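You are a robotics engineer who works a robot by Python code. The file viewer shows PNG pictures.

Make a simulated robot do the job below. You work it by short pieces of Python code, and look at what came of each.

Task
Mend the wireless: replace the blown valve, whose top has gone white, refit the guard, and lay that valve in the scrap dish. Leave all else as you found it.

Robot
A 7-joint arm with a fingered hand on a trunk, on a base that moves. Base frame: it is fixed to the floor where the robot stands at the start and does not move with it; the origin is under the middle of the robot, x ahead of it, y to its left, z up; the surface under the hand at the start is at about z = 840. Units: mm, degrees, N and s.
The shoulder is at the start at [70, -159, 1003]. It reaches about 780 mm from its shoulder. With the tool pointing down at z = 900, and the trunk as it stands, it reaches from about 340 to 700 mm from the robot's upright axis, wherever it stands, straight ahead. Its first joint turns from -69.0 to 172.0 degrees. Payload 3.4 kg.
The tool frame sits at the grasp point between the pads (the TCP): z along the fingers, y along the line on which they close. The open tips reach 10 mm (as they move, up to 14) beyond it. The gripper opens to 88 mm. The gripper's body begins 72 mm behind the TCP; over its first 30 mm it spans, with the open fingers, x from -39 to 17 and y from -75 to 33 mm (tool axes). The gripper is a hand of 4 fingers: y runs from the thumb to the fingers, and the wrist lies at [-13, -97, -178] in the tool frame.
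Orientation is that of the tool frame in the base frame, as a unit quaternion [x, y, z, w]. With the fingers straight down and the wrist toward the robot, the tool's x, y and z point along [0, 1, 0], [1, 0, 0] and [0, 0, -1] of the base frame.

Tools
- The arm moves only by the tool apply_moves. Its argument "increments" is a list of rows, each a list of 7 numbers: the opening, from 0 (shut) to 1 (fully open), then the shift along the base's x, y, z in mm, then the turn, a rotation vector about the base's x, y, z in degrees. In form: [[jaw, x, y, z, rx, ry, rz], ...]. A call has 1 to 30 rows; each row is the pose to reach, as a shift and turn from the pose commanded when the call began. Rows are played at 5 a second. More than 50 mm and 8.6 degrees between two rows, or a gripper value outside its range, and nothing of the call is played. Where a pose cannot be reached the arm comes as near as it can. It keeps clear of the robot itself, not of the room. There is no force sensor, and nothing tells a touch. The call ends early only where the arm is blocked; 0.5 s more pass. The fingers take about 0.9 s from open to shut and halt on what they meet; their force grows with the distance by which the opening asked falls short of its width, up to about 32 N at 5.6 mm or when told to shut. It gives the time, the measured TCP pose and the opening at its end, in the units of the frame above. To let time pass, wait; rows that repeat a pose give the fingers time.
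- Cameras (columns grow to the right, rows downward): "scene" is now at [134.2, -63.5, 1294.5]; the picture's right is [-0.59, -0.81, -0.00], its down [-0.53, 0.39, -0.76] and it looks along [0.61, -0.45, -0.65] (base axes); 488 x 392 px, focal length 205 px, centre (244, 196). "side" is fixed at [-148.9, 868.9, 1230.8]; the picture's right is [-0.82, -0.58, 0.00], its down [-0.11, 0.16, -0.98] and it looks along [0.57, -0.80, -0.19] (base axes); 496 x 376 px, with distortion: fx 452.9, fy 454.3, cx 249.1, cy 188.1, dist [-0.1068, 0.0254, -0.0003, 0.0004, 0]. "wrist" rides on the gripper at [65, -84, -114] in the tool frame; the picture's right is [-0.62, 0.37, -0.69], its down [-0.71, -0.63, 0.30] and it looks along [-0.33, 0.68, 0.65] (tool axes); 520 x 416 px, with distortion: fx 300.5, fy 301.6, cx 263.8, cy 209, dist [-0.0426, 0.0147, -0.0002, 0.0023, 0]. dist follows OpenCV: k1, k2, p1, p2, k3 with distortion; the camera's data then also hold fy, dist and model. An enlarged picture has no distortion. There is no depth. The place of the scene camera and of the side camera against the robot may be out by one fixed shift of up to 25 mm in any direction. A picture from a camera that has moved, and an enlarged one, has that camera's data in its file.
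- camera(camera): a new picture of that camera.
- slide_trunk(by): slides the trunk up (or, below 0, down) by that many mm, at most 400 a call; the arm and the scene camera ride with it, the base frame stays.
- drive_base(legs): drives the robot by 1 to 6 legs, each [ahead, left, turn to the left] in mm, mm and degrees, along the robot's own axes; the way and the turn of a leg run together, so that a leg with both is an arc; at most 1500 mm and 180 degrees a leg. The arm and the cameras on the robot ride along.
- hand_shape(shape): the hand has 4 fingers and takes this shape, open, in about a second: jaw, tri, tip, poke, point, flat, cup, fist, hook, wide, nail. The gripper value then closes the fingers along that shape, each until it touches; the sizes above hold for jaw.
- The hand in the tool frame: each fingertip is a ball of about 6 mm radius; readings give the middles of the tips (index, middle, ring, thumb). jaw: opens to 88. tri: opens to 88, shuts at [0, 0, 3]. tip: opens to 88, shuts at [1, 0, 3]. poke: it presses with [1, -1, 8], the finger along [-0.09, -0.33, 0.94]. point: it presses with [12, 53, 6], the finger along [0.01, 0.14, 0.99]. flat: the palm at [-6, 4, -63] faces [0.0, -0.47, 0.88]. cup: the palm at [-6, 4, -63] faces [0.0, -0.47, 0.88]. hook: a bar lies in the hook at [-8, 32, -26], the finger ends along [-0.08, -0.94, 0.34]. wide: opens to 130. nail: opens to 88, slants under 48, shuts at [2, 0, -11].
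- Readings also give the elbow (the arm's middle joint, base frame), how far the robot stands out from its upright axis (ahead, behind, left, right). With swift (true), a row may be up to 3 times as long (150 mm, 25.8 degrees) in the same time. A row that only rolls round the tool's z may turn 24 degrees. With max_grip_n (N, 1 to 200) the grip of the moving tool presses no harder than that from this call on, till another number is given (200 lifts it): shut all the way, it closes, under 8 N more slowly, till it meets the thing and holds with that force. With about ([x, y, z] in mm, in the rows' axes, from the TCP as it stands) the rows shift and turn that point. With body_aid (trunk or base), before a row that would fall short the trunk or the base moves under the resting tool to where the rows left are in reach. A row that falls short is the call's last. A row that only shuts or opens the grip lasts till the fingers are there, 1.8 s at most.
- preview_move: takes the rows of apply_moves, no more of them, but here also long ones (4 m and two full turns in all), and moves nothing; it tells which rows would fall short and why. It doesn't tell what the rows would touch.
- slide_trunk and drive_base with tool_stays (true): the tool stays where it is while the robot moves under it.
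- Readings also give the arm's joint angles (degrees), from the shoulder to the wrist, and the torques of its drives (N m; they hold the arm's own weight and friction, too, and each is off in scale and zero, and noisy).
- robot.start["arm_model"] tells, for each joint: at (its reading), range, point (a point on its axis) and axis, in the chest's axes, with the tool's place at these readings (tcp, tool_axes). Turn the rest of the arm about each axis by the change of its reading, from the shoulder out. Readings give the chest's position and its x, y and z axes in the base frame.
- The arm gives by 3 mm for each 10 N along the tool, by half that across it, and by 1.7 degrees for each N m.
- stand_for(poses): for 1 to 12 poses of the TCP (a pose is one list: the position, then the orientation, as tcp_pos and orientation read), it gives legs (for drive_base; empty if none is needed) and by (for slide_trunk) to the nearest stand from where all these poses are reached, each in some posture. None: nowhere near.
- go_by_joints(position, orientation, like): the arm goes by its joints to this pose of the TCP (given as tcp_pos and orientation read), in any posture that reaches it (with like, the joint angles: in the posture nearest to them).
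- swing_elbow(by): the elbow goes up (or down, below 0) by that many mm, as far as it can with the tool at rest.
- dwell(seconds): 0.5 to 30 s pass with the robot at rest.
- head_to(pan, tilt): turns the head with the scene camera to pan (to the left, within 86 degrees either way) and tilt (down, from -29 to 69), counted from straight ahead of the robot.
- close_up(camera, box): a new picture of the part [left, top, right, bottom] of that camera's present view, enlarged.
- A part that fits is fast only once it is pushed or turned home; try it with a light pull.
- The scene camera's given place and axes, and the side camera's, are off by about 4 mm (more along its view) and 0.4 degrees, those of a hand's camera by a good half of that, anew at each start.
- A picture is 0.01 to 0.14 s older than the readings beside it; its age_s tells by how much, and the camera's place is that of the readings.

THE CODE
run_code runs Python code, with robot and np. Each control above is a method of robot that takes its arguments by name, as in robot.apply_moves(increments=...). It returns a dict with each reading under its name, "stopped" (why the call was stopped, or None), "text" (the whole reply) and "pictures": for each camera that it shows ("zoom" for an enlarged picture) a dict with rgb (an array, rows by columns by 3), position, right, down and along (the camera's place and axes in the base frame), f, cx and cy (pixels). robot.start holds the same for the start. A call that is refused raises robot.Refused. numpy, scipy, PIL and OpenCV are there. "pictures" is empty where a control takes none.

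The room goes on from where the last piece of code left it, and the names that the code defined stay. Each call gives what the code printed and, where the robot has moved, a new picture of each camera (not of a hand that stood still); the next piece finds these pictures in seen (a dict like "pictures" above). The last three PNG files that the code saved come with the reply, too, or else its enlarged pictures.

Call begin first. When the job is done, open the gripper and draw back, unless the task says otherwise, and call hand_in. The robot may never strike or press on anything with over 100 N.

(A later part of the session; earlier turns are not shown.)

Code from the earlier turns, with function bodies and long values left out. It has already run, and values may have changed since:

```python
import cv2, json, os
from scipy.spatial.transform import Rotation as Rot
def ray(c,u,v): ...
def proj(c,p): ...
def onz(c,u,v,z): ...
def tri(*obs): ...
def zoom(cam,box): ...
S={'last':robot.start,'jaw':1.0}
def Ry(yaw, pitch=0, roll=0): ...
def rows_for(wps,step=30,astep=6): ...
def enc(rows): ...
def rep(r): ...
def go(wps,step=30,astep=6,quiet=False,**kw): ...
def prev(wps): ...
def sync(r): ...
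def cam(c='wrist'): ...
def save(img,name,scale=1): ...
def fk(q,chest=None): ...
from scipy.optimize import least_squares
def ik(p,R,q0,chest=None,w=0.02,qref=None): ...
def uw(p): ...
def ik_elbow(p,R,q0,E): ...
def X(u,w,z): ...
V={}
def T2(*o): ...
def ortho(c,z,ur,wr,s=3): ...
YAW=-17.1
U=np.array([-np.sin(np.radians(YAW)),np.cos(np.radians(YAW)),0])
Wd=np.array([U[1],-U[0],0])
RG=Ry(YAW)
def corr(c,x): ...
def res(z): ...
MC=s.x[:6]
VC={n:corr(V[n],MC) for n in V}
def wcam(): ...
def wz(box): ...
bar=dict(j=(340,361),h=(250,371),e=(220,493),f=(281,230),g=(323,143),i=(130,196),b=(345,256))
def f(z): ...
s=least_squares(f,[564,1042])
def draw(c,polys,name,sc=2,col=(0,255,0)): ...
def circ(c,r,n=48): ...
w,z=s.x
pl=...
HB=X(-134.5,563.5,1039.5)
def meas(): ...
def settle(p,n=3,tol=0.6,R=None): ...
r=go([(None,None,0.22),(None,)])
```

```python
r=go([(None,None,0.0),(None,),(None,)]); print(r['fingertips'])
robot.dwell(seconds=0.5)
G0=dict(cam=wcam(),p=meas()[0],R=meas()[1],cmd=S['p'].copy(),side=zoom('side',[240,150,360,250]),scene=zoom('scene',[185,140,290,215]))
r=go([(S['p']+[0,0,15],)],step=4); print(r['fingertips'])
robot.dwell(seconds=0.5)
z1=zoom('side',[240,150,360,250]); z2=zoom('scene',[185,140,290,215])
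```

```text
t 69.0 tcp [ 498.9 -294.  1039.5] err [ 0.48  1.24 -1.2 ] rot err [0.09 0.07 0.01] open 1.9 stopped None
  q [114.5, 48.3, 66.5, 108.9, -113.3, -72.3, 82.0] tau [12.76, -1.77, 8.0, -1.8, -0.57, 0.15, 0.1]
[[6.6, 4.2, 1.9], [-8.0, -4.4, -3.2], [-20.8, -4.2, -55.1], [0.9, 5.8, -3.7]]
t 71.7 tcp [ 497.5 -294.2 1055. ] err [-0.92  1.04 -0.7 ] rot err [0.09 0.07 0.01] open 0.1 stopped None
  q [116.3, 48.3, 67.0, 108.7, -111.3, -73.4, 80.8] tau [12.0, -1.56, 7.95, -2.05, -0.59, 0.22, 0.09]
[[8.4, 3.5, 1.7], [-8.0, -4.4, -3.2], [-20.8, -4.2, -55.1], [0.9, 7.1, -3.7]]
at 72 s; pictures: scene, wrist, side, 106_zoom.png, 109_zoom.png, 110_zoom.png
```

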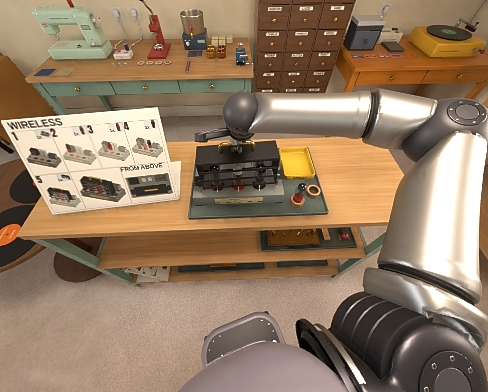

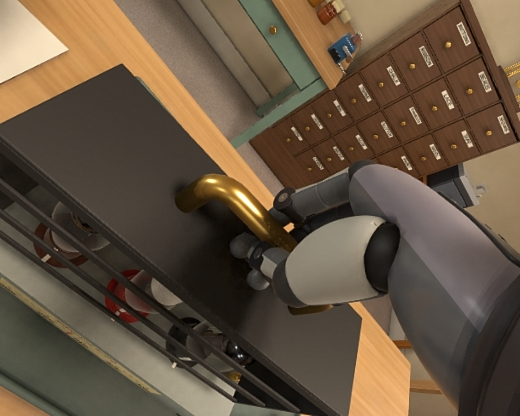

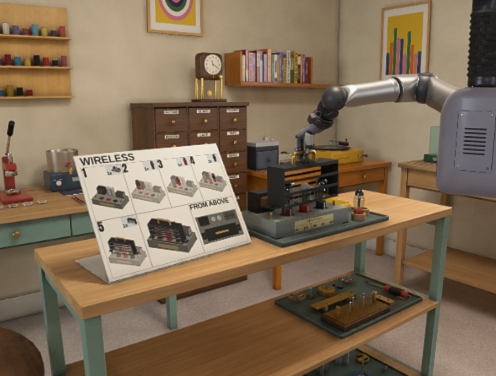

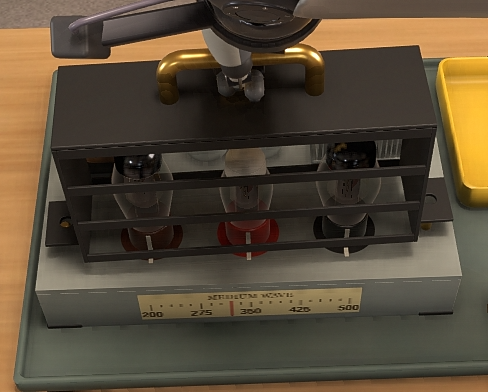

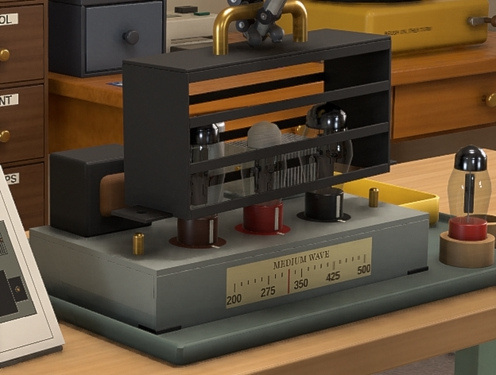

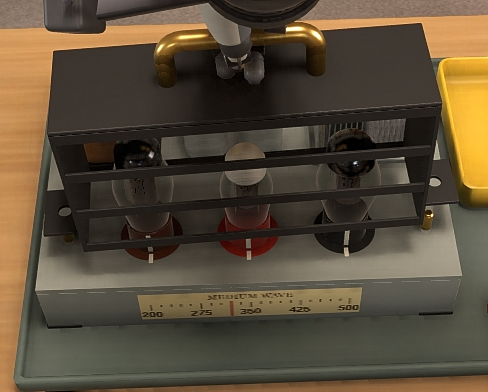

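```python
c=wcam(); save(c['rgb'],'a.png',2)
zg=zoom('side',[245,140,355,230])
```

```text
at 72 s; pictures: a.png
```

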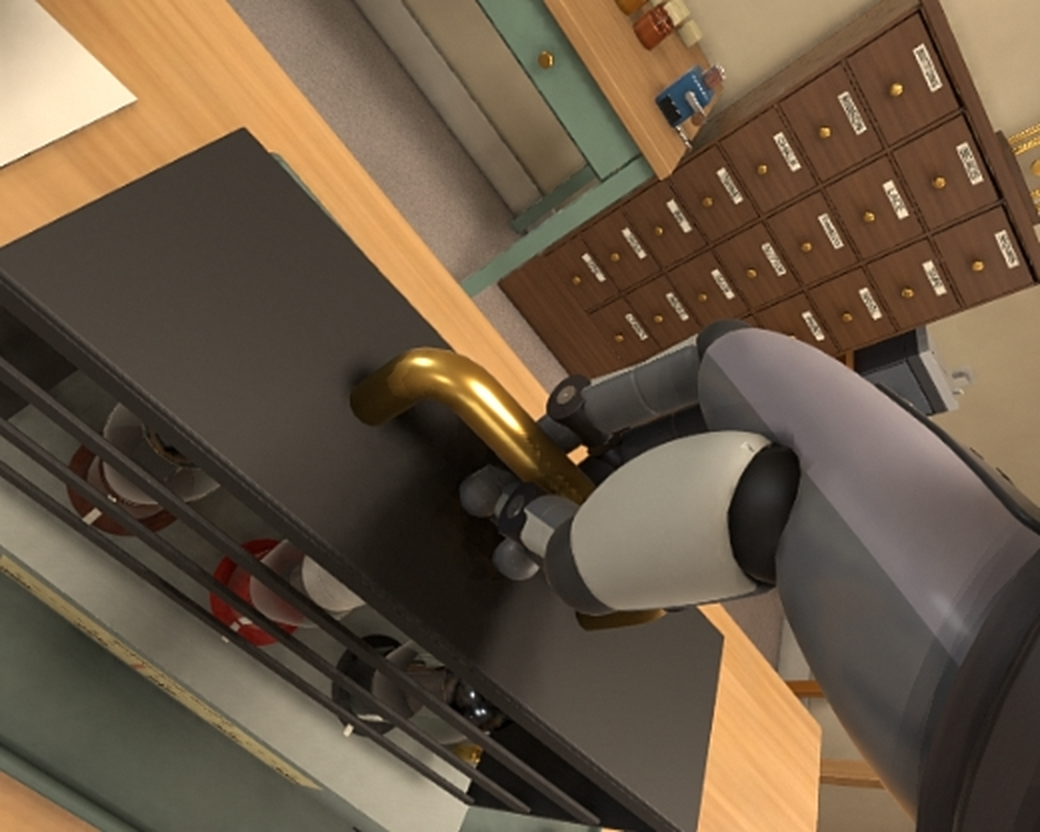

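```python
GC=X(-134.3,563.7,1010.5)   # middle of the guard's top when seated
B=np.array([U,Wd,[0,0,1.]]).T  # (u,w,z)->base (left handed coordinates, only used for points)
GL,GW=115.7,35.3
def gp(x,l): # x: du,dw,dz, rotvec (deg, about U,W,Z) ; l local (u,w,z)
    return GC+B@x[:3]+Rot.from_rotvec(np.radians(B@x[3:6])).apply(B@np.array(l,float))
def linres(c,a,b,uv):
    o,d=ray(c,*uv); n=np.cross(a-o,b-o); n/=np.linalg.norm(n); return (d@n)*c['f']
cor=dict(BL=(GL,GW,0),BR=(-GL,GW,0),FL=(GL,-GW,0),FR=(-GL,-GW,0))
def fitguard(c,ptsobs,lines,sc=2,x0=np.zeros(6)):
    def f(x):
        o=[]
        for k,(u,v) in ptsobs.items(): o+=list(proj(c,gp(x,cor[k]))[0]-[u/sc,v/sc])
        for a,b,(u,v) in lines: o.append(linres(c,gp(x,cor[a]),gp(x,cor[b]),(u/sc,v/sc)))
        return o
    s=least_squares(f,x0); print('fit',s.x,'res',s.fun); return s.x
def gpoly(x):
    top=[gp(x,cor[k]) for k in ('BL','BR','FR','FL','BL')]
    bot=[gp(x,np.array(cor[k])+[0,0,-115]) for k in ('BL','BR','FR','FL','BL')]
    dens=lambda P:[a+(b-a)*t for a,b in zip(P[:-1],P[1:]) for t in np.linspace(0,1,10)]
    return [dens(top),dens(bot)]
x=fitguard(c,dict(BL=(245,127),BR=(724,636)),[('BL','FL',(0,246)),('BR','FR',(697,830)),('FL','FR',(0,272)),('FL','FR',(655,828))])
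draw(c,gpoly(x),'a.png')
for k in cor: print(k,uw(gp(x,np.array(cor[k])+[0,0,-115])))
```

```text
fit [-1.46  6.14 32.07 -0.4  -1.59  1.22] res [-0.63 -0.3   0.36  2.76  0.15 -1.5   0.07  2.85]
BL [-22.57 603.51 924.62]
BR [-253.83  608.4   931.08]
FL [-24.08 532.93 924.15]
FR [-255.33  537.82  930.61]
at 72 s; pictures: a.png
```

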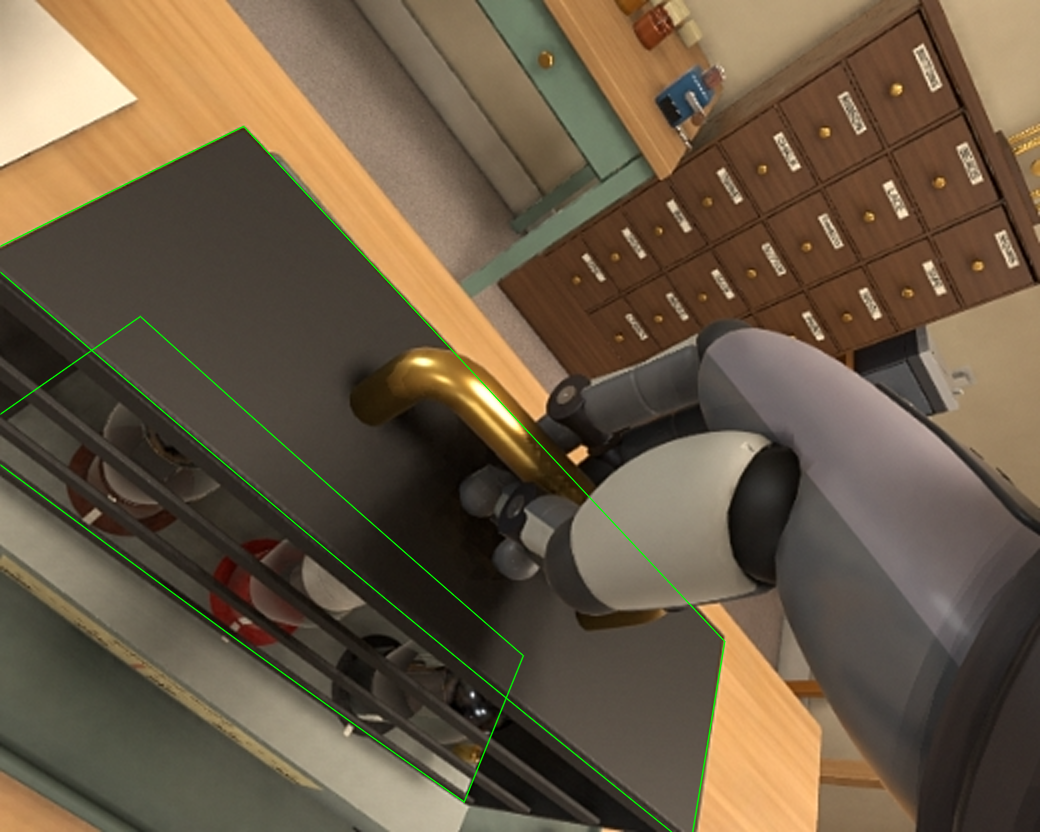

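```python
r=go([(S['p']+X(3,-6,0),)],step=3)
r=go([(S['p']+X(0,0,50),)],step=6); print(r['fingertips'])
z1=zoom('side',[240,130,360,230])
r=go([(S['p']+X(0,0,60),)],step=8); print(r['fingertips'])
robot.dwell(seconds=0.5)
z1=zoom('side',[230,110,370,240]); z2=zoom('scene',[185,130,290,215])
```

```text
t 73.2 tcp [ 494.2 -289.2 1055.2] err [ 0.63  1.4  -0.5 ] rot err [0.09 0.07 0.01] open 0.1 stopped None
  q [116.5, 48.1, 67.0, 109.6, -111.3, -73.8, 81.8] tau [12.64, -1.84, 7.91, -1.8, -0.6, 0.16, 0.13]
t 75.5 tcp [ 492.8 -290.6 1105.5] err [-0.77  0.   -0.2 ] rot err [0.09 0.07 0.01] open 0.1 stopped None
  q [120.9, 47.8, 70.8, 107.2, -105.2, -78.2, 76.8] tau [12.44, -1.26, 7.88, -2.65, -0.52, 0.29, 0.05]
[[7.9, 5.4, 2.0], [-8.0, -4.4, -3.2], [-20.8, -4.2, -55.1], [0.9, 7.1, -3.7]]
t 77.6 tcp [ 493.8 -291.8 1165.9] err [ 0.23 -1.2   0.2 ] rot err [0.09 0.07 0.01] open 0.2 stopped None
  q [125.3, 45.8, 74.7, 101.5, -99.1, -83.3, 71.0] tau [11.51, -1.44, 7.92, -2.56, -0.66, 0.28, 0.09]
[[6.8, 5.2, 1.9], [-8.6, -4.3, -1.0], [-20.8, -4.2, -55.1], [0.9, 7.1, -3.7]]
at 78 s; pictures: scene, wrist, side, 116_zoom.png, 119_zoom.png, 120_zoom.png
```

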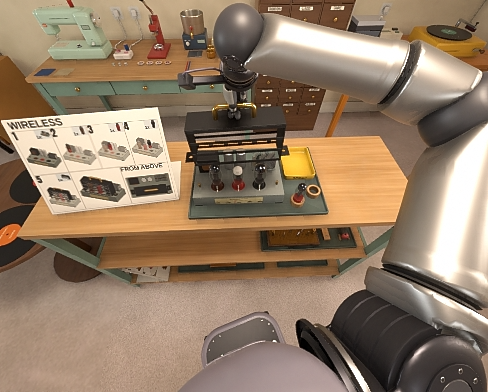

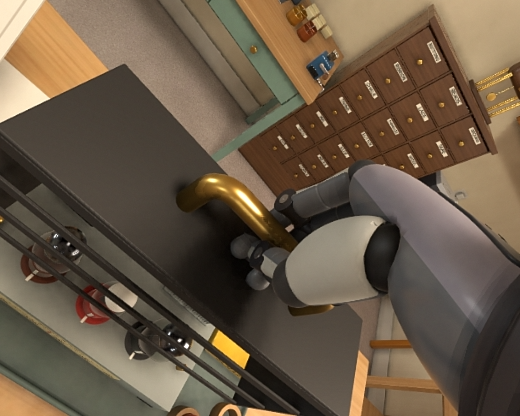

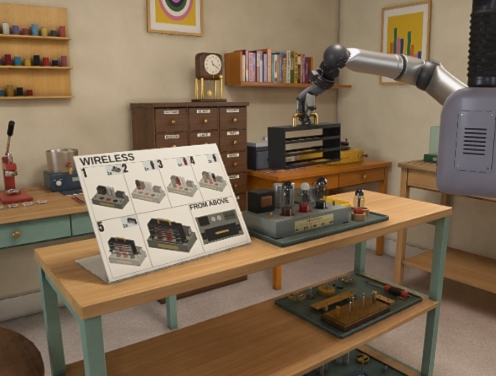

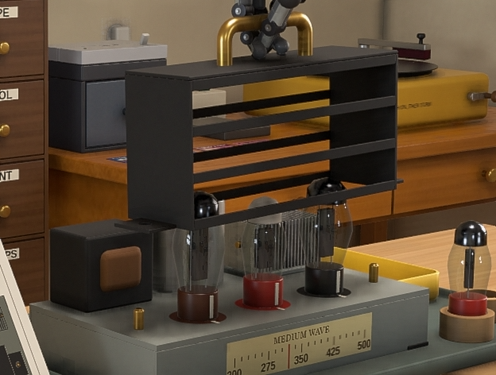

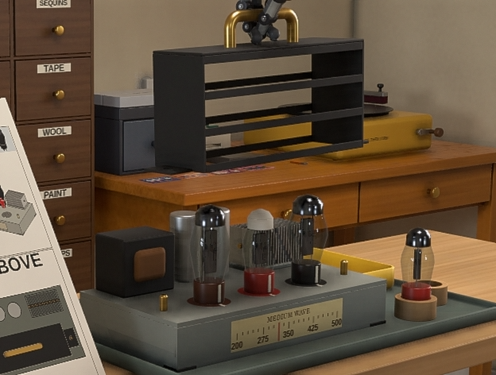

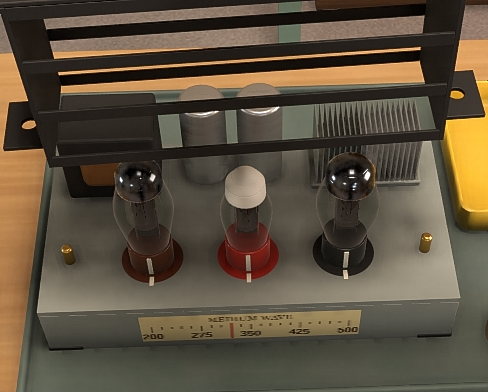

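```python
def T2(*o):
    p,e=tri(*[(VC[n],u/2,v/2) for n,u,v in o]); return uw(p),e
print('table BR',T2(('j',770,677),('c',790,667),('h',694,738)))
print('table FR',uw(onz(VC['e'],724/2,669/2,840)), 'front edge',uw(onz(VC['e'],150/2,831/2,840)),uw(onz(VC['g'],0,400/2,840)),uw(onz(VC['g'],425/2,831/2,840)))
print('tray FR',T2(('a',311,690),('b',449,779),('g',395,756),('i',266,825),('e',529,681)))
print('tray BR',T2(('a',508,382),('f',543,733),('e',496,333)))
sc=seen['scene']
for u,v in [(328,213),(189,217),(22,237),(384,137)]: print(uw(onz(sc,u,v,855)))
prev([(X(-620,600,1165),RG),(X(-620,600,965),RG)])
```

```text
table BR (array([-963.61,  970.55,  738.59]), [4.2, 6.2, 2.3])
table FR [-765.48  429.18  840.  ] front edge [-160.66  433.11  840.  ] [-126.02  431.86  840.  ] [-495.07  454.41  840.  ]
tray FR (array([-430.44,  467.91,  852.1 ]), [0.9, 1.7, 1.7, 2.0, 1.9])
tray BR (array([-436.24,  783.53,  851.07]), [0.6, 1.0, 1.6])
[-448.47  470.54  855.  ]
[ 17.   481.34 855.  ]
[531.56 438.91 855.  ]
[-810.46  841.11  855.  ]
every row is in reach
fingertips at the last pose, as now bent (base frame): [[398.0, -764.0, 963.0], [385.0, -775.0, 966.0], [381.0, -788.0, 1020.0], [398.0, -770.0, 968.0]]
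at 78 s; pictures: scene, wrist, side
```

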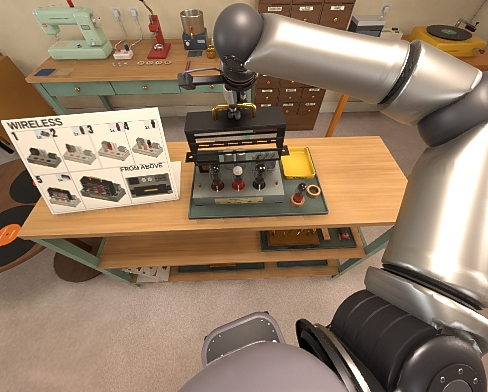

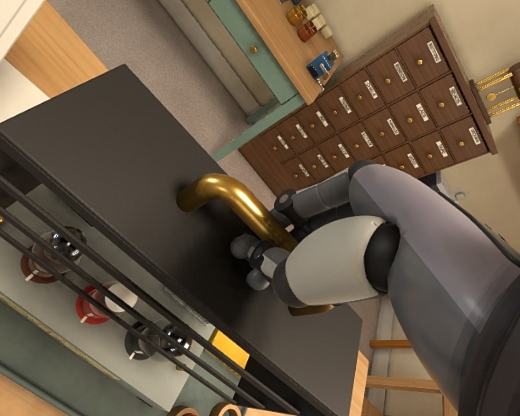

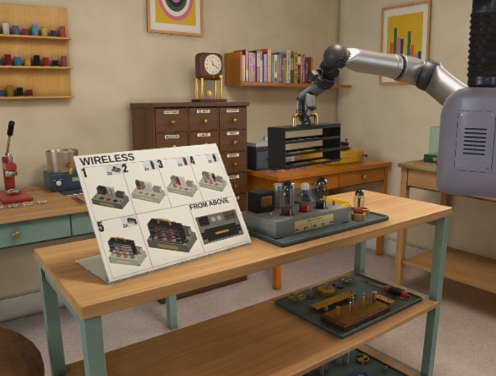

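```python
r=go([(X(-603,585,1165),RG)],step=18)
r=go([(X(-603,585,1040),RG)],step=14)
robot.dwell(seconds=0.5)
r=robot.head_to(pan=-45,tilt=48)
z2=zoom('scene',[150,110,350,270]); z1=zoom('side',[320,130,470,250])
```

```text
t 84.5 tcp [ 381.4 -748.6 1167.9] err [-0.43 -0.24  2.9 ] rot err [ 0.16 -0.02  0.01] open 0.2 stopped None
  q [138.3, 84.8, 71.4, 61.5, -95.5, -81.2, -9.0] tau [6.34, -9.58, 6.65, 1.16, 0.24, 0.86, 0.12]
t 86.8 tcp [ 382.  -746.7 1042. ] err [0.17 1.66 2.  ] rot err [ 0.16 -0.02  0.01] open 0.2 stopped None
  q [130.5, 95.4, 61.6, 72.4, -93.2, -63.6, -6.5] tau [5.59, -8.36, 7.78, 0.45, 0.28, 0.89, 0.08]
at 89 s; pictures: scene, wrist, side, 128_zoom.png, 129_zoom.png
```

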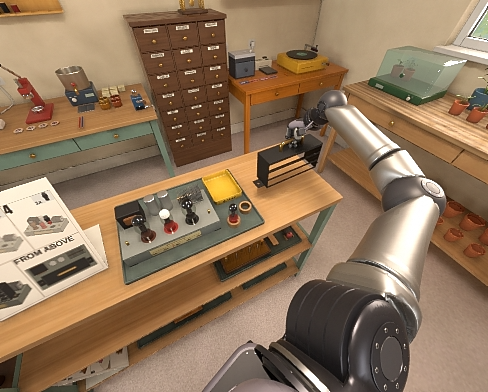

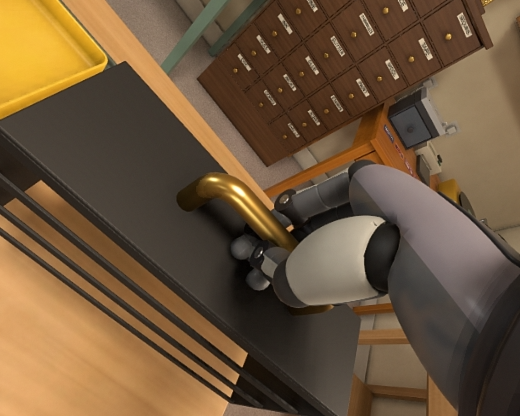

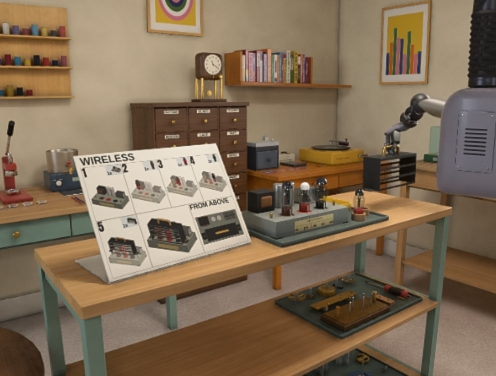

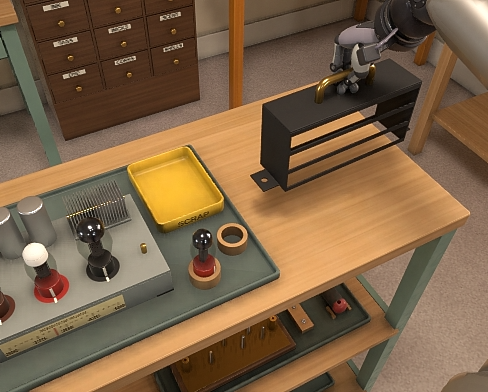

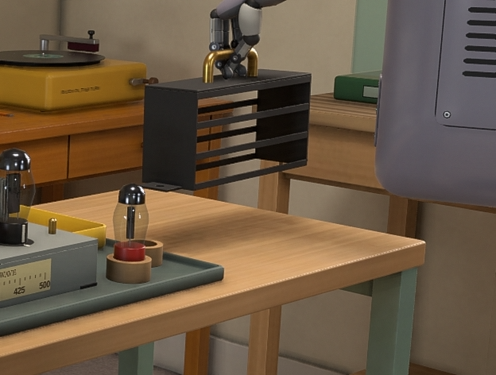

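```python
def shift(a,b,box):
    l,t,r_,bo=box
    A=cv2.cvtColor(np.ascontiguousarray(a['rgb']),cv2.COLOR_RGB2GRAY).astype('float32');Bm=cv2.cvtColor(np.ascontiguousarray(b['rgb']),cv2.COLOR_RGB2GRAY).astype('float32')
    m=12
    res=cv2.matchTemplate(Bm[t-m:bo+m,l-m:r_+m],A[t:bo,l:r_],cv2.TM_CCOEFF_NORMED)
    res=cv2.resize(res,None,fx=5,fy=5,interpolation=cv2.INTER_CUBIC)
    _,mx,_,loc=cv2.minMaxLoc(res); return (np.array(loc)+0.5)/5-0.5-m,round(mx,2)
r=go([(X(-606,585,985),RG)],step=8); robot.dwell(seconds=0.5)
ref=wcam()
for zc in (977,973,970,967):
    r=go([(X(-606,585,zc),RG)],step=2); robot.dwell(seconds=0.5)
    c=wcam(); d=shift(ref,c,(172,185,205,215)); print(zc,d)
    if np.linalg.norm(d[0])>2: break
z2=zoom('scene',[230,130,350,230]); z1=zoom('side',[340,150,440,230])
```

```text
t 90.3 tcp [ 380.2 -751.1  986.5] err [-0.75  0.12  1.5 ] rot err [ 0.16 -0.02  0.01] open 0.2 stopped None
  q [125.2, 96.3, 55.4, 71.8, -88.8, -52.7, -8.1] tau [5.55, -7.36, 7.84, -0.18, 0.28, 0.89, 0.05]
t 92.0 tcp [ 382.1 -752.4  976.6] err [ 1.15 -1.18 -0.4 ] rot err [ 0.16 -0.02  0.01] open 0.2 stopped None
  q [124.5, 95.8, 53.9, 71.3, -87.6, -50.7, -8.4] tau [5.51, -8.15, 7.84, -0.28, 0.31, 0.89, 0.06]
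977 (array([0., 0.]), 1.0)
t 93.2 tcp [ 382.4 -751.3  973.8] err [ 1.45 -0.08  0.8 ] rot err [ 0.16 -0.02  0.01] open 0.2 stopped None
  q [124.2, 95.6, 53.3, 71.0, -87.1, -49.9, -8.6] tau [5.56, -8.07, 7.89, -0.31, 0.29, 0.89, 0.08]
973 (array([0., 0.]), 1.0)
t 94.3 tcp [ 381.4 -751.8  970.2] err [ 0.45 -0.58  0.2 ] rot err [0.09 0.07 0.01] open 0.2 stopped None
  q [124.1, 95.7, 53.1, 71.2, -87.0, -49.5, -8.5] tau [5.45, -7.11, 7.87, 0.07, 0.22, 0.88, 0.12]
970 (array([0., 0.]), 1.0)
t 95.6 tcp [ 381.7 -750.6  967.5] err [0.75 0.62 0.5 ] rot err [0.09 0.07 0.01] open 0.2 stopped None
  q [123.8, 95.7, 52.6, 71.3, -86.8, -48.8, -8.5] tau [5.49, -7.34, 7.87, -0.24, 0.31, 0.89, 0.06]
967 (array([0.2, 0. ]), 1.0)
at 96 s; pictures: scene, wrist, side, 146_zoom.png, 147_zoom.png
```

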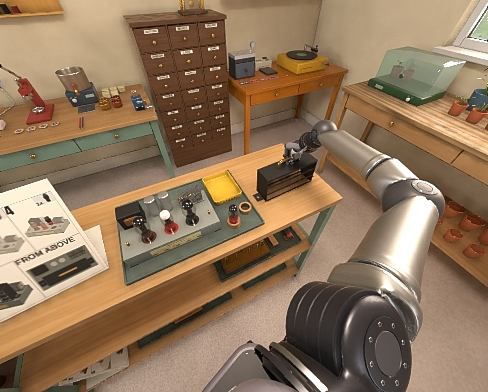

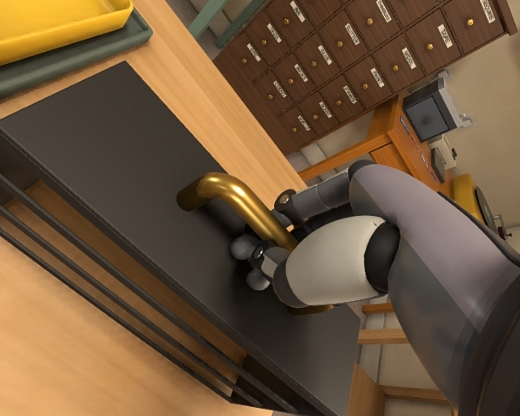

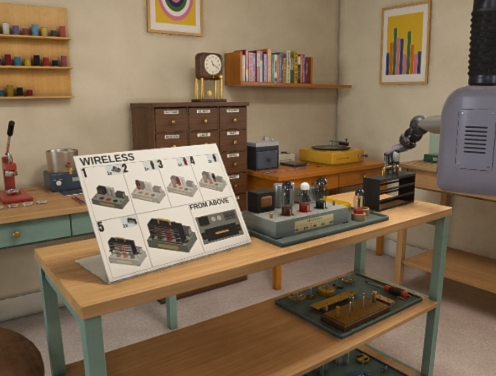

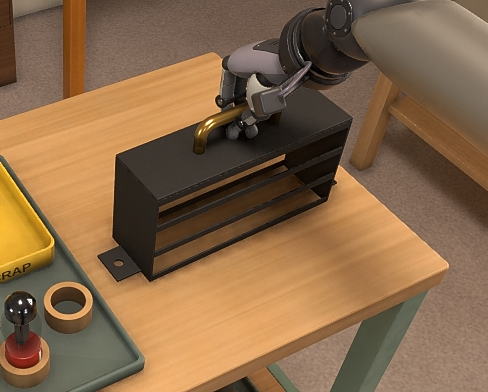

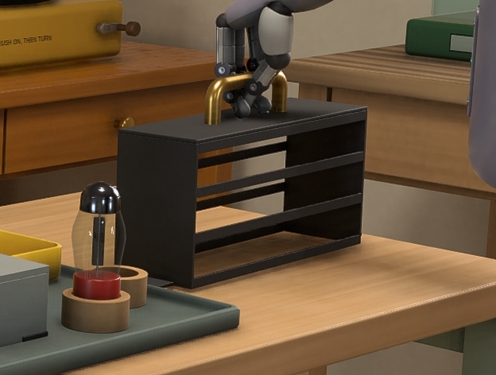

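```python
for zc in (965,963,961,959):
    r=go([(X(-606,585,zc),RG)],step=2); robot.dwell(seconds=0.5)
    c=wcam(); d=shift(ref,c,(172,185,205,215)); d2=shift(ref,c,(112,55,140,80)); d3=shift(ref,c,(290,300,340,325)); print(zc,d,d2,d3)
    if np.linalg.norm(d[0])>2.5: break
z1=zoom('side',[350,160,430,220])
```

```text
t 96.8 tcp [ 381.5 -749.4  965.2] err [0.55 1.82 0.2 ] rot err [ 0.16 -0.02  0.01] open 0.2 stopped None
  q [123.7, 95.7, 52.4, 71.4, -86.7, -48.4, -8.4] tau [5.54, -7.89, 7.84, -0.5, 0.31, 0.86, 0.04]
965 (array([ 0.2, -0.2]), 1.0) (array([3.6, 3.4]), 0.89) (array([0., 0.]), 1.0)
t 97.9 tcp [ 381.4 -750.5  963.9] err [0.45 0.72 0.9 ] rot err [ 0.16 -0.02  0.01] open 0.2 stopped None
  q [123.6, 95.5, 52.1, 71.2, -86.4, -48.1, -8.5] tau [5.65, -7.66, 7.74, -0.25, 0.24, 0.72, 0.05]
963 (array([ 0. , -0.6]), 1.0) (array([ 1.4, -0.4]), 0.9) (array([-0.4, -0.2]), 1.0)
t 99.0 tcp [ 380.6 -749.9  965. ] err [-0.35  1.32  4.  ] rot err [ 0.04 -0.25 -0.15] open 0.2 stopped None
  q [123.5, 95.7, 52.0, 71.3, -86.4, -47.8, -8.6] tau [3.98, -6.25, 5.98, -0.15, 0.22, 0.45, 0.0]
961 (array([ 0.2, -0.6]), 0.99) (array([ 1.8, -0.6]), 0.9) (array([-0.2, -0.2]), 1.0)
t 100.0 tcp [ 380.7 -749.9  964.9] err [-0.25  1.32  5.9 ] rot err [ 0.09 -0.5  -0.05] open 0.2 stopped None
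  q [123.4, 95.5, 51.7, 71.0, -85.8, -47.3, -8.9] tau [2.76, -5.95, 4.41, -0.21, 0.06, 0.02, -0.01]
959 (array([ 0.2, -0.4]), 1.0) (array([ 1.4, -0.4]), 0.91) (array([0., 0.]), 1.0)
at 101 s; pictures: scene, wrist, side, 161_zoom.png
```

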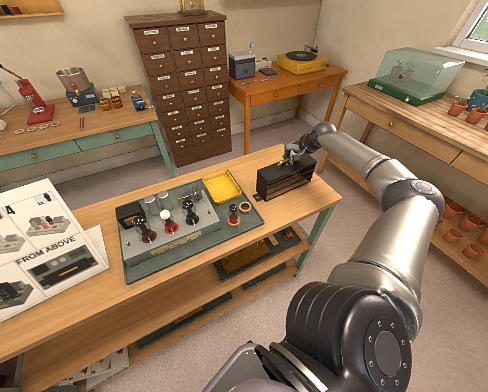

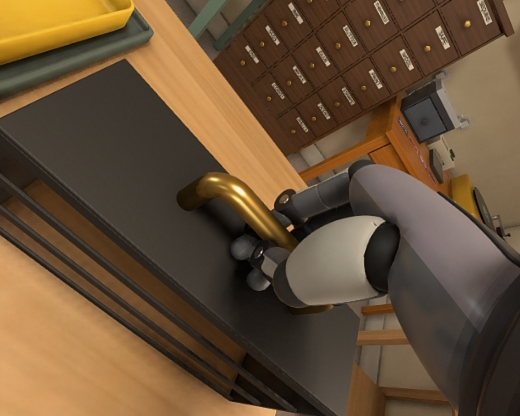

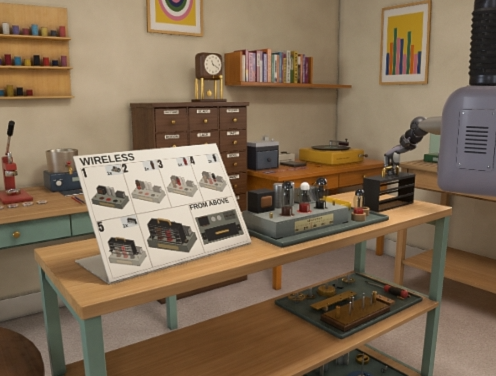

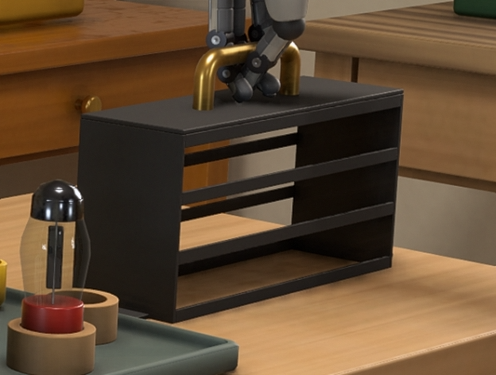

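```python
r=go([(X(-606,585,963.5),RG)],step=2)
for j in (0.1,0.2,0.3,0.4,0.55):
    r=go([(None,None,j),(None,)],quiet=True); print(j,r['opening'],r['fingertips'],r['tcp_pos'])
z1=zoom('side',[350,150,430,220]); c=wcam(); save(c['rgb'],'a.png',2)
```

```text
t 101.4 tcp [ 381.1 -750.   965.2] err [0.15 1.22 1.7 ] rot err [ 0.    0.   -0.15] open 0.2 stopped None
  q [123.6, 95.7, 52.2, 71.4, -86.5, -48.1, -8.5] tau [5.59, -6.56, 7.4, -0.13, 0.04, 0.52, 0.08]
0.1 6.8 [[8.3, 8.2, 3.7], [-9.2, 1.3, -0.1], [-20.8, -4.2, -55.1], [0.7, 5.1, -3.7]] [380.3, -749.4, 964.1]
0.2 17.8 [[7.1, 15.2, 3.3], [-7.1, 13.7, 3.1], [-20.5, -5.8, -45.6], [0.0, -16.0, 2.3]] [380.8, -750.7, 965.8]
0.3 29.3 [[7.7, 18.8, 3.1], [-7.4, 18.9, 2.1], [-21.1, -5.7, -47.0], [-0.5, -21.9, 1.6]] [380.5, -750.7, 965.4]
0.4 35.9 [[7.0, 25.0, 3.0], [-7.9, 23.0, 2.4], [-20.1, -6.0, -46.4], [-0.3, -23.5, 1.7]] [380.6, -750.5, 965.5]
0.55 48.3 [[7.4, 30.7, 3.6], [-7.0, 29.3, 2.4], [-22.1, -6.6, -46.1], [0.5, -31.1, 2.6]] [380.5, -750.9, 965.6]
at 108 s; pictures: scene, wrist, side, a.png
```

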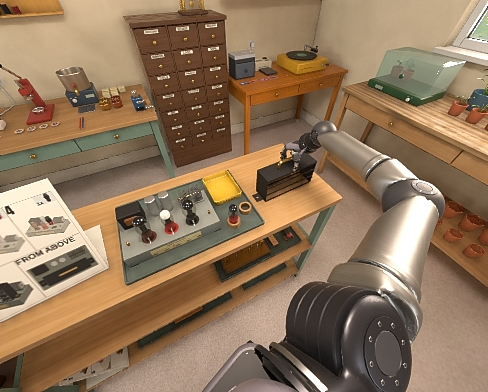

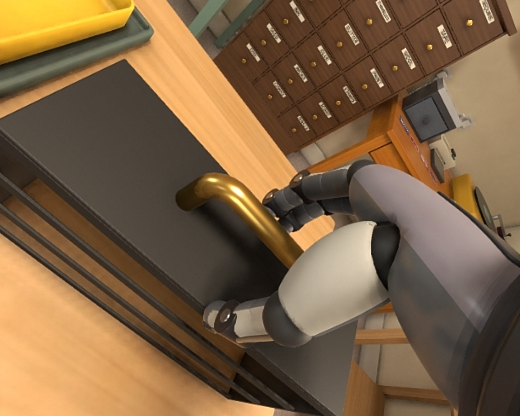

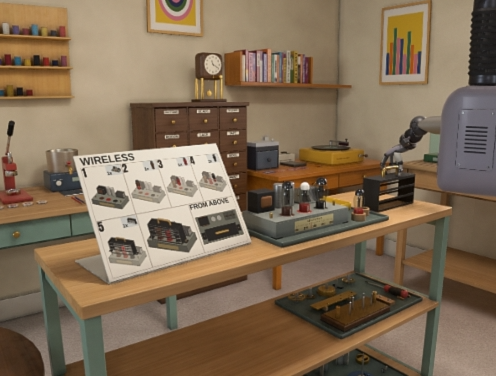

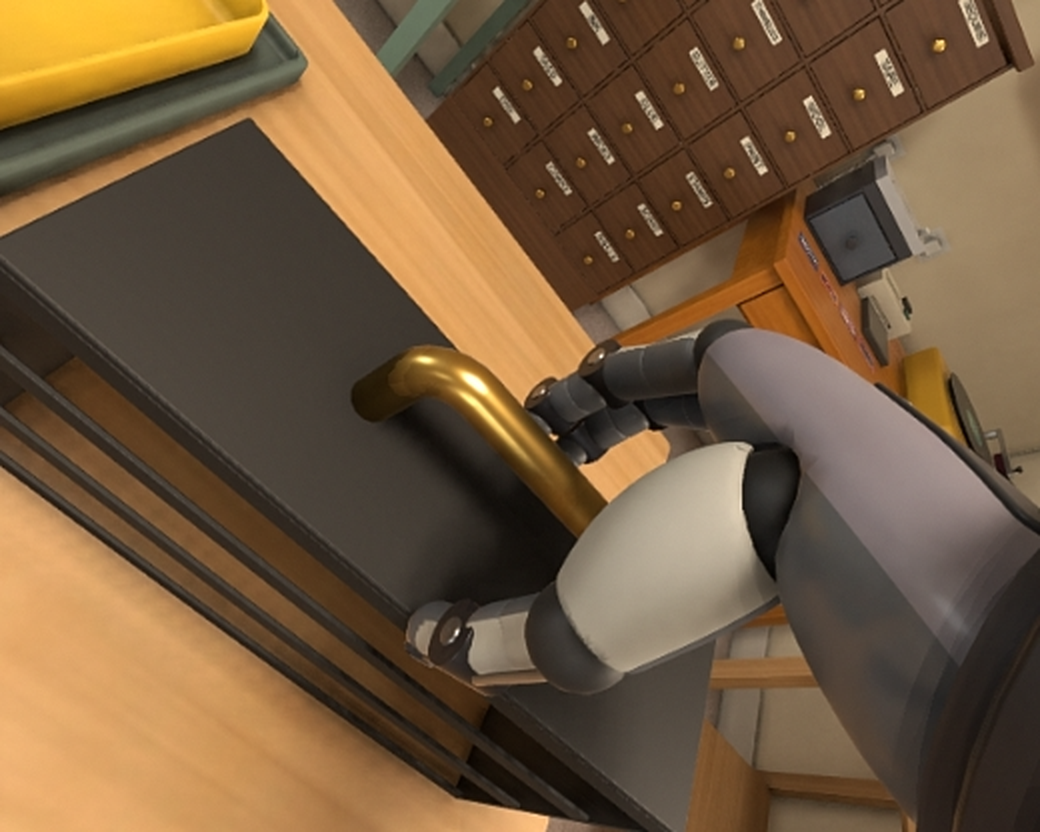

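```python
r=go([(X(-606,585,1060),RG)],step=15)
GP=dict(cam=wcam())
r=robot.head_to(pan=-28,tilt=55)
poses=dict(k=(X(-420,520,1030),Ry(YAW+20)),l=(X(-420,490,1010),Ry(YAW+55)),m=(X(-370,510,1010),RG))
prev(list(poses.values()))
for n,(p,R) in poses.items():
    go([(p,R,0.8)],step=30); robot.dwell(seconds=0.5); VC[n]=wcam()
    save(VC[n]['rgb'],f'v{n}.png',2)
```

```text
t 109.6 tcp [ 380.2 -751.4 1059.2] err [-0.75 -0.18 -0.8 ] rot err [ 0.    0.   -0.15] open 48.3 stopped None
  q [130.5, 94.7, 63.8, 70.9, -93.1, -65.6, -7.5] tau [5.34, -8.32, 6.86, 0.13, 0.22, 0.39, 0.02]
every row is in reach
fingertips at the last pose, as now bent (base frame): [[410.0, -506.0, 1007.0], [406.0, -519.0, 1007.0], [367.0, -522.0, 1056.0], [349.0, -495.0, 1007.0]]
t 113.0 tcp [ 373.7 -555.3 1031.6] err [ 0.18 -0.97  1.6 ] rot err [ 0.25 -0.24 -0.15] open 69.7 stopped None
  q [127.7, 106.0, 63.4, 112.8, -98.8, -65.9, 5.9] tau [4.42, -6.28, 6.97, -0.02, 0.11, 0.48, 0.03]
t 115.3 tcp [ 345.5 -546.2 1013. ] err [ 0.66 -0.69  3.  ] rot err [ 0.05 -0.15 -0.11] open 69.7 stopped None
  q [129.0, 106.9, 60.5, 104.7, -75.1, -71.2, -40.0] tau [4.24, -6.28, 7.08, 0.12, 0.43, 0.29, 0.04]
t 118.3 tcp [ 380.5 -504.2 1011. ] err [ 1.84 -0.6   1.  ] rot err [ 0.07 -0.09  0.11] open 69.7 stopped None
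  q [123.4, 100.5, 60.1, 125.5, -119.2, -69.0, 46.8] tau [4.12, -4.99, 6.54, 0.07, -0.27, 0.29, 0.09]
at 119 s; pictures: scene, wrist, side, vk.png, vl.png, vm.png
```

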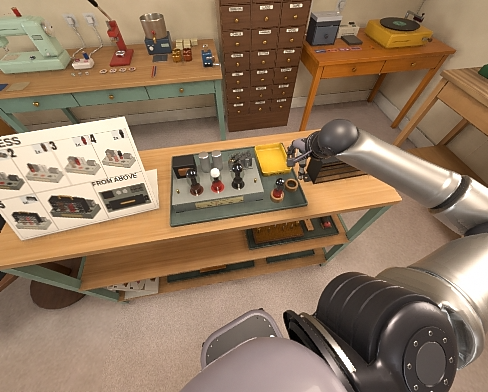

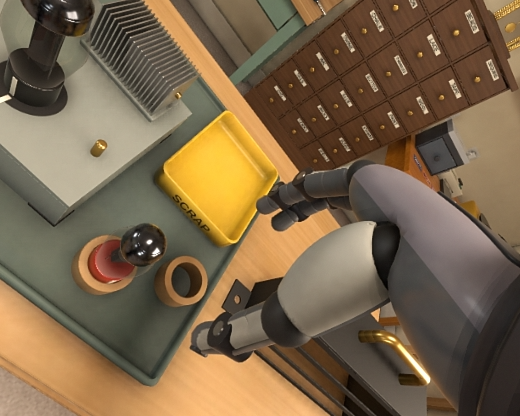

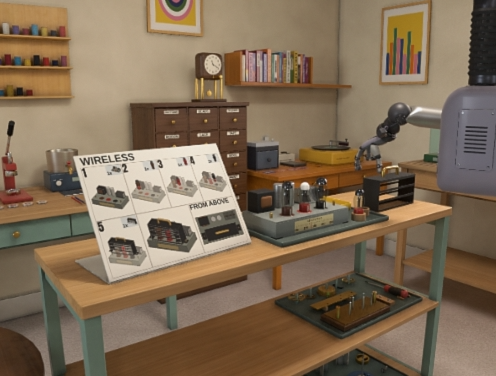

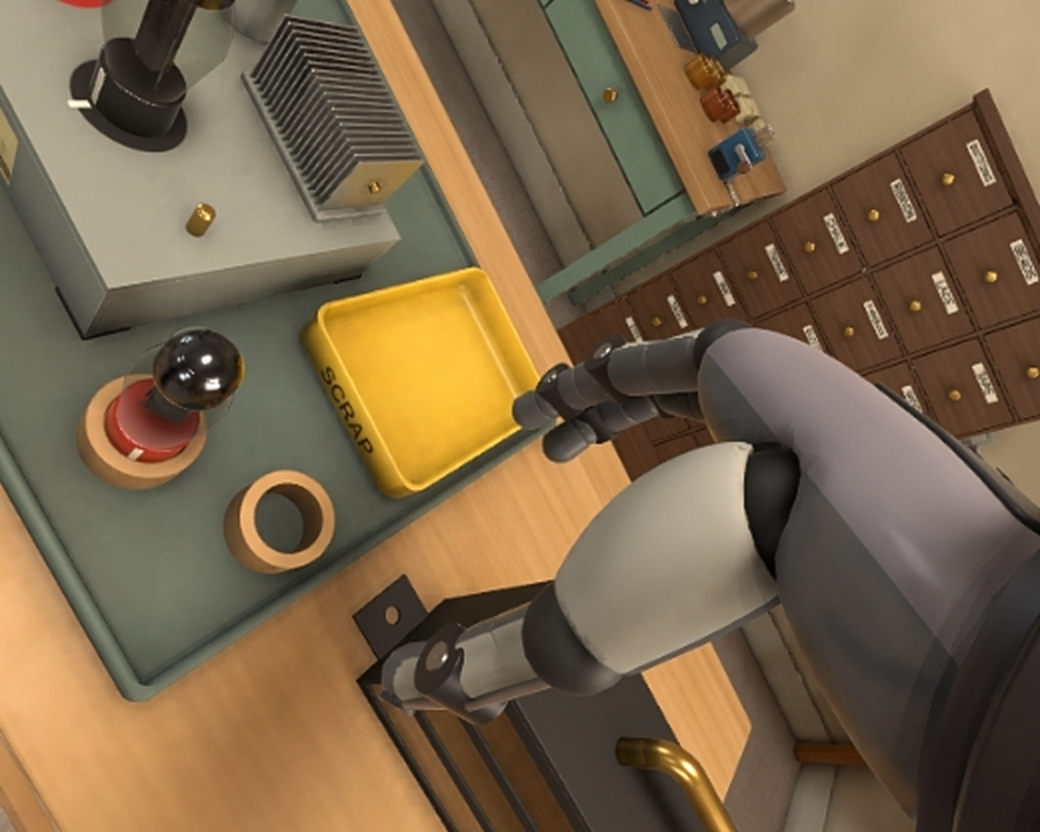

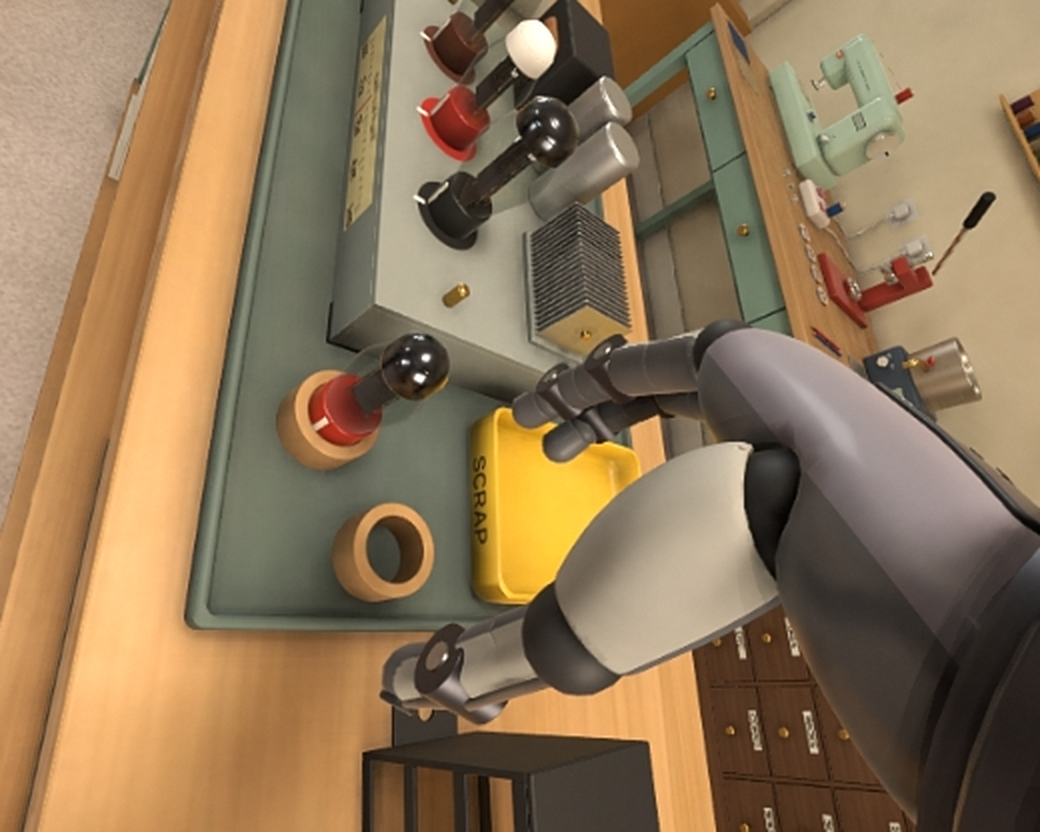

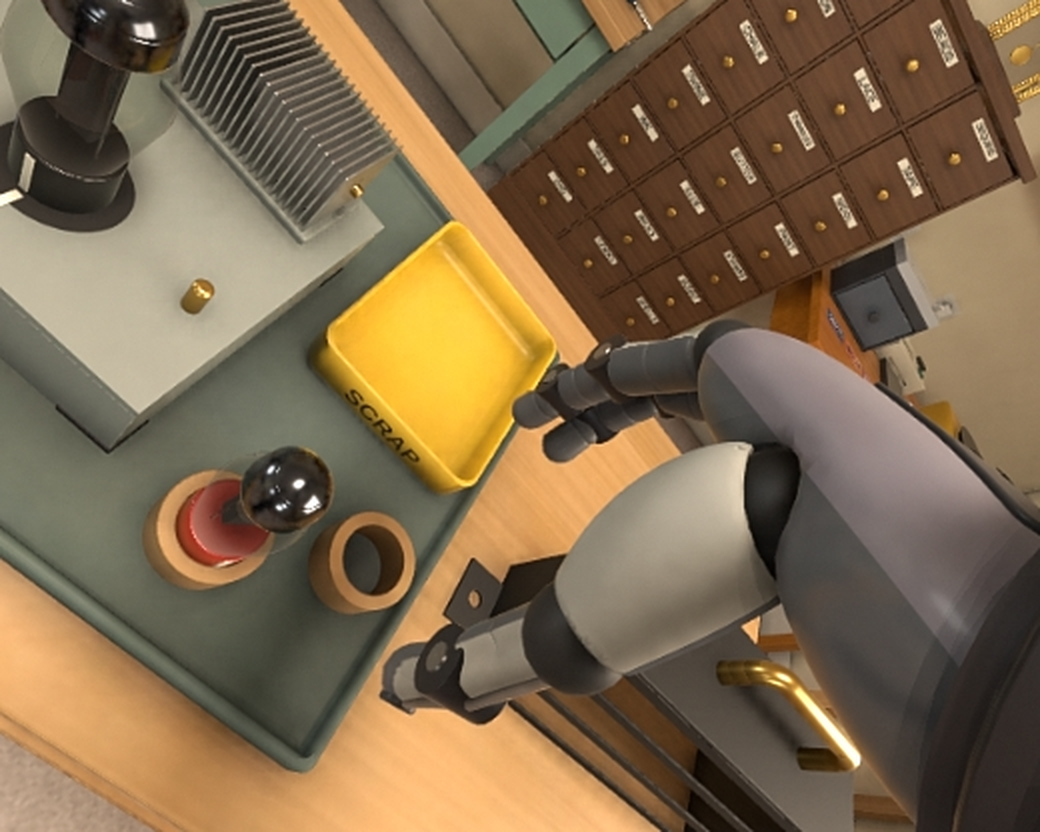

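```python
print('dome',T2(('k',198,368),('l',415,367),('m',287,489)))
print('ring2 top',T2(('k',287,519),('l',394,551),('m',372,561)))
print('mark top',T2(('k',138,451),('l',329,421),('m',222,560)))
print('pinR top',T2(('k',205,211),('l',462,289),('m',204,289)))
print('chFR',T2(('k',107,290),('l',376,305),('m',138,415)))
poses=dict(n=(X(-200,540,1050),Ry(YAW+30)),o=(X(-190,520,1030),RG),p=(X(-120,530,1040),Ry(YAW-20)))
go([(X(-330,510,1050),RG)],quiet=True)
for n,(p,R) in poses.items():
    go([(p,R,0.8)],step=30); robot.dwell(seconds=0.5); VC[n]=wcam()
    save(VC[n]['rgb'],f'v{n}.png',2)
```

```text
dome (array([-333.51,  517.21,  932.14]), [0.5, 0.3, 0.3])
ring2 top (array([-398.06,  551.7 ,  864.78]), [0.6, 0.4, 0.2])
mark top (array([-343.3 ,  505.49,  876.14]), [0.7, 1.3, 1.1])
pinR top (array([-263.88,  562.2 ,  910.28]), [0.4, 1.0, 0.7])
chFR (array([-283.73,  517.7 ,  894.56]), [0.3, 0.6, 0.2])
t 121.4 tcp [ 458.4 -353.9 1049.6] err [ 1.08 -3.96 -0.4 ] rot err [-0.05 -0.25 -0.24] open 69.7 stopped None
  q [119.6, 70.3, 64.4, 116.0, -101.8, -56.9, 37.0] tau [8.33, -2.64, 7.0, -0.96, -0.2, 0.5, 0.11]
t 124.2 tcp [ 442.8 -335.5 1029.9] err [ 1.66 -1.   -0.1 ] rot err [ 0.32 -0.05 -0.15] open 69.7 stopped None
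  q [119.2, 62.3, 61.5, 123.6, -117.4, -73.2, 82.9] tau [8.35, -2.85, 6.43, -1.06, -0.39, 0.1, 0.1]
t 126.0 tcp [ 472.6 -272.2 1040.4] err [ 1.31 -1.66  0.4 ] rot err [ 0.    0.   -0.08] open 69.7 stopped None
  q [115.3, 39.9, 66.1, 110.5, -110.3, -86.7, 107.0] tau [11.22, -1.09, 6.61, -1.83, -0.27, 0.0, 0.01]
at 126 s; pictures: scene, wrist, side, vn.png, vo.png, vp.png
```

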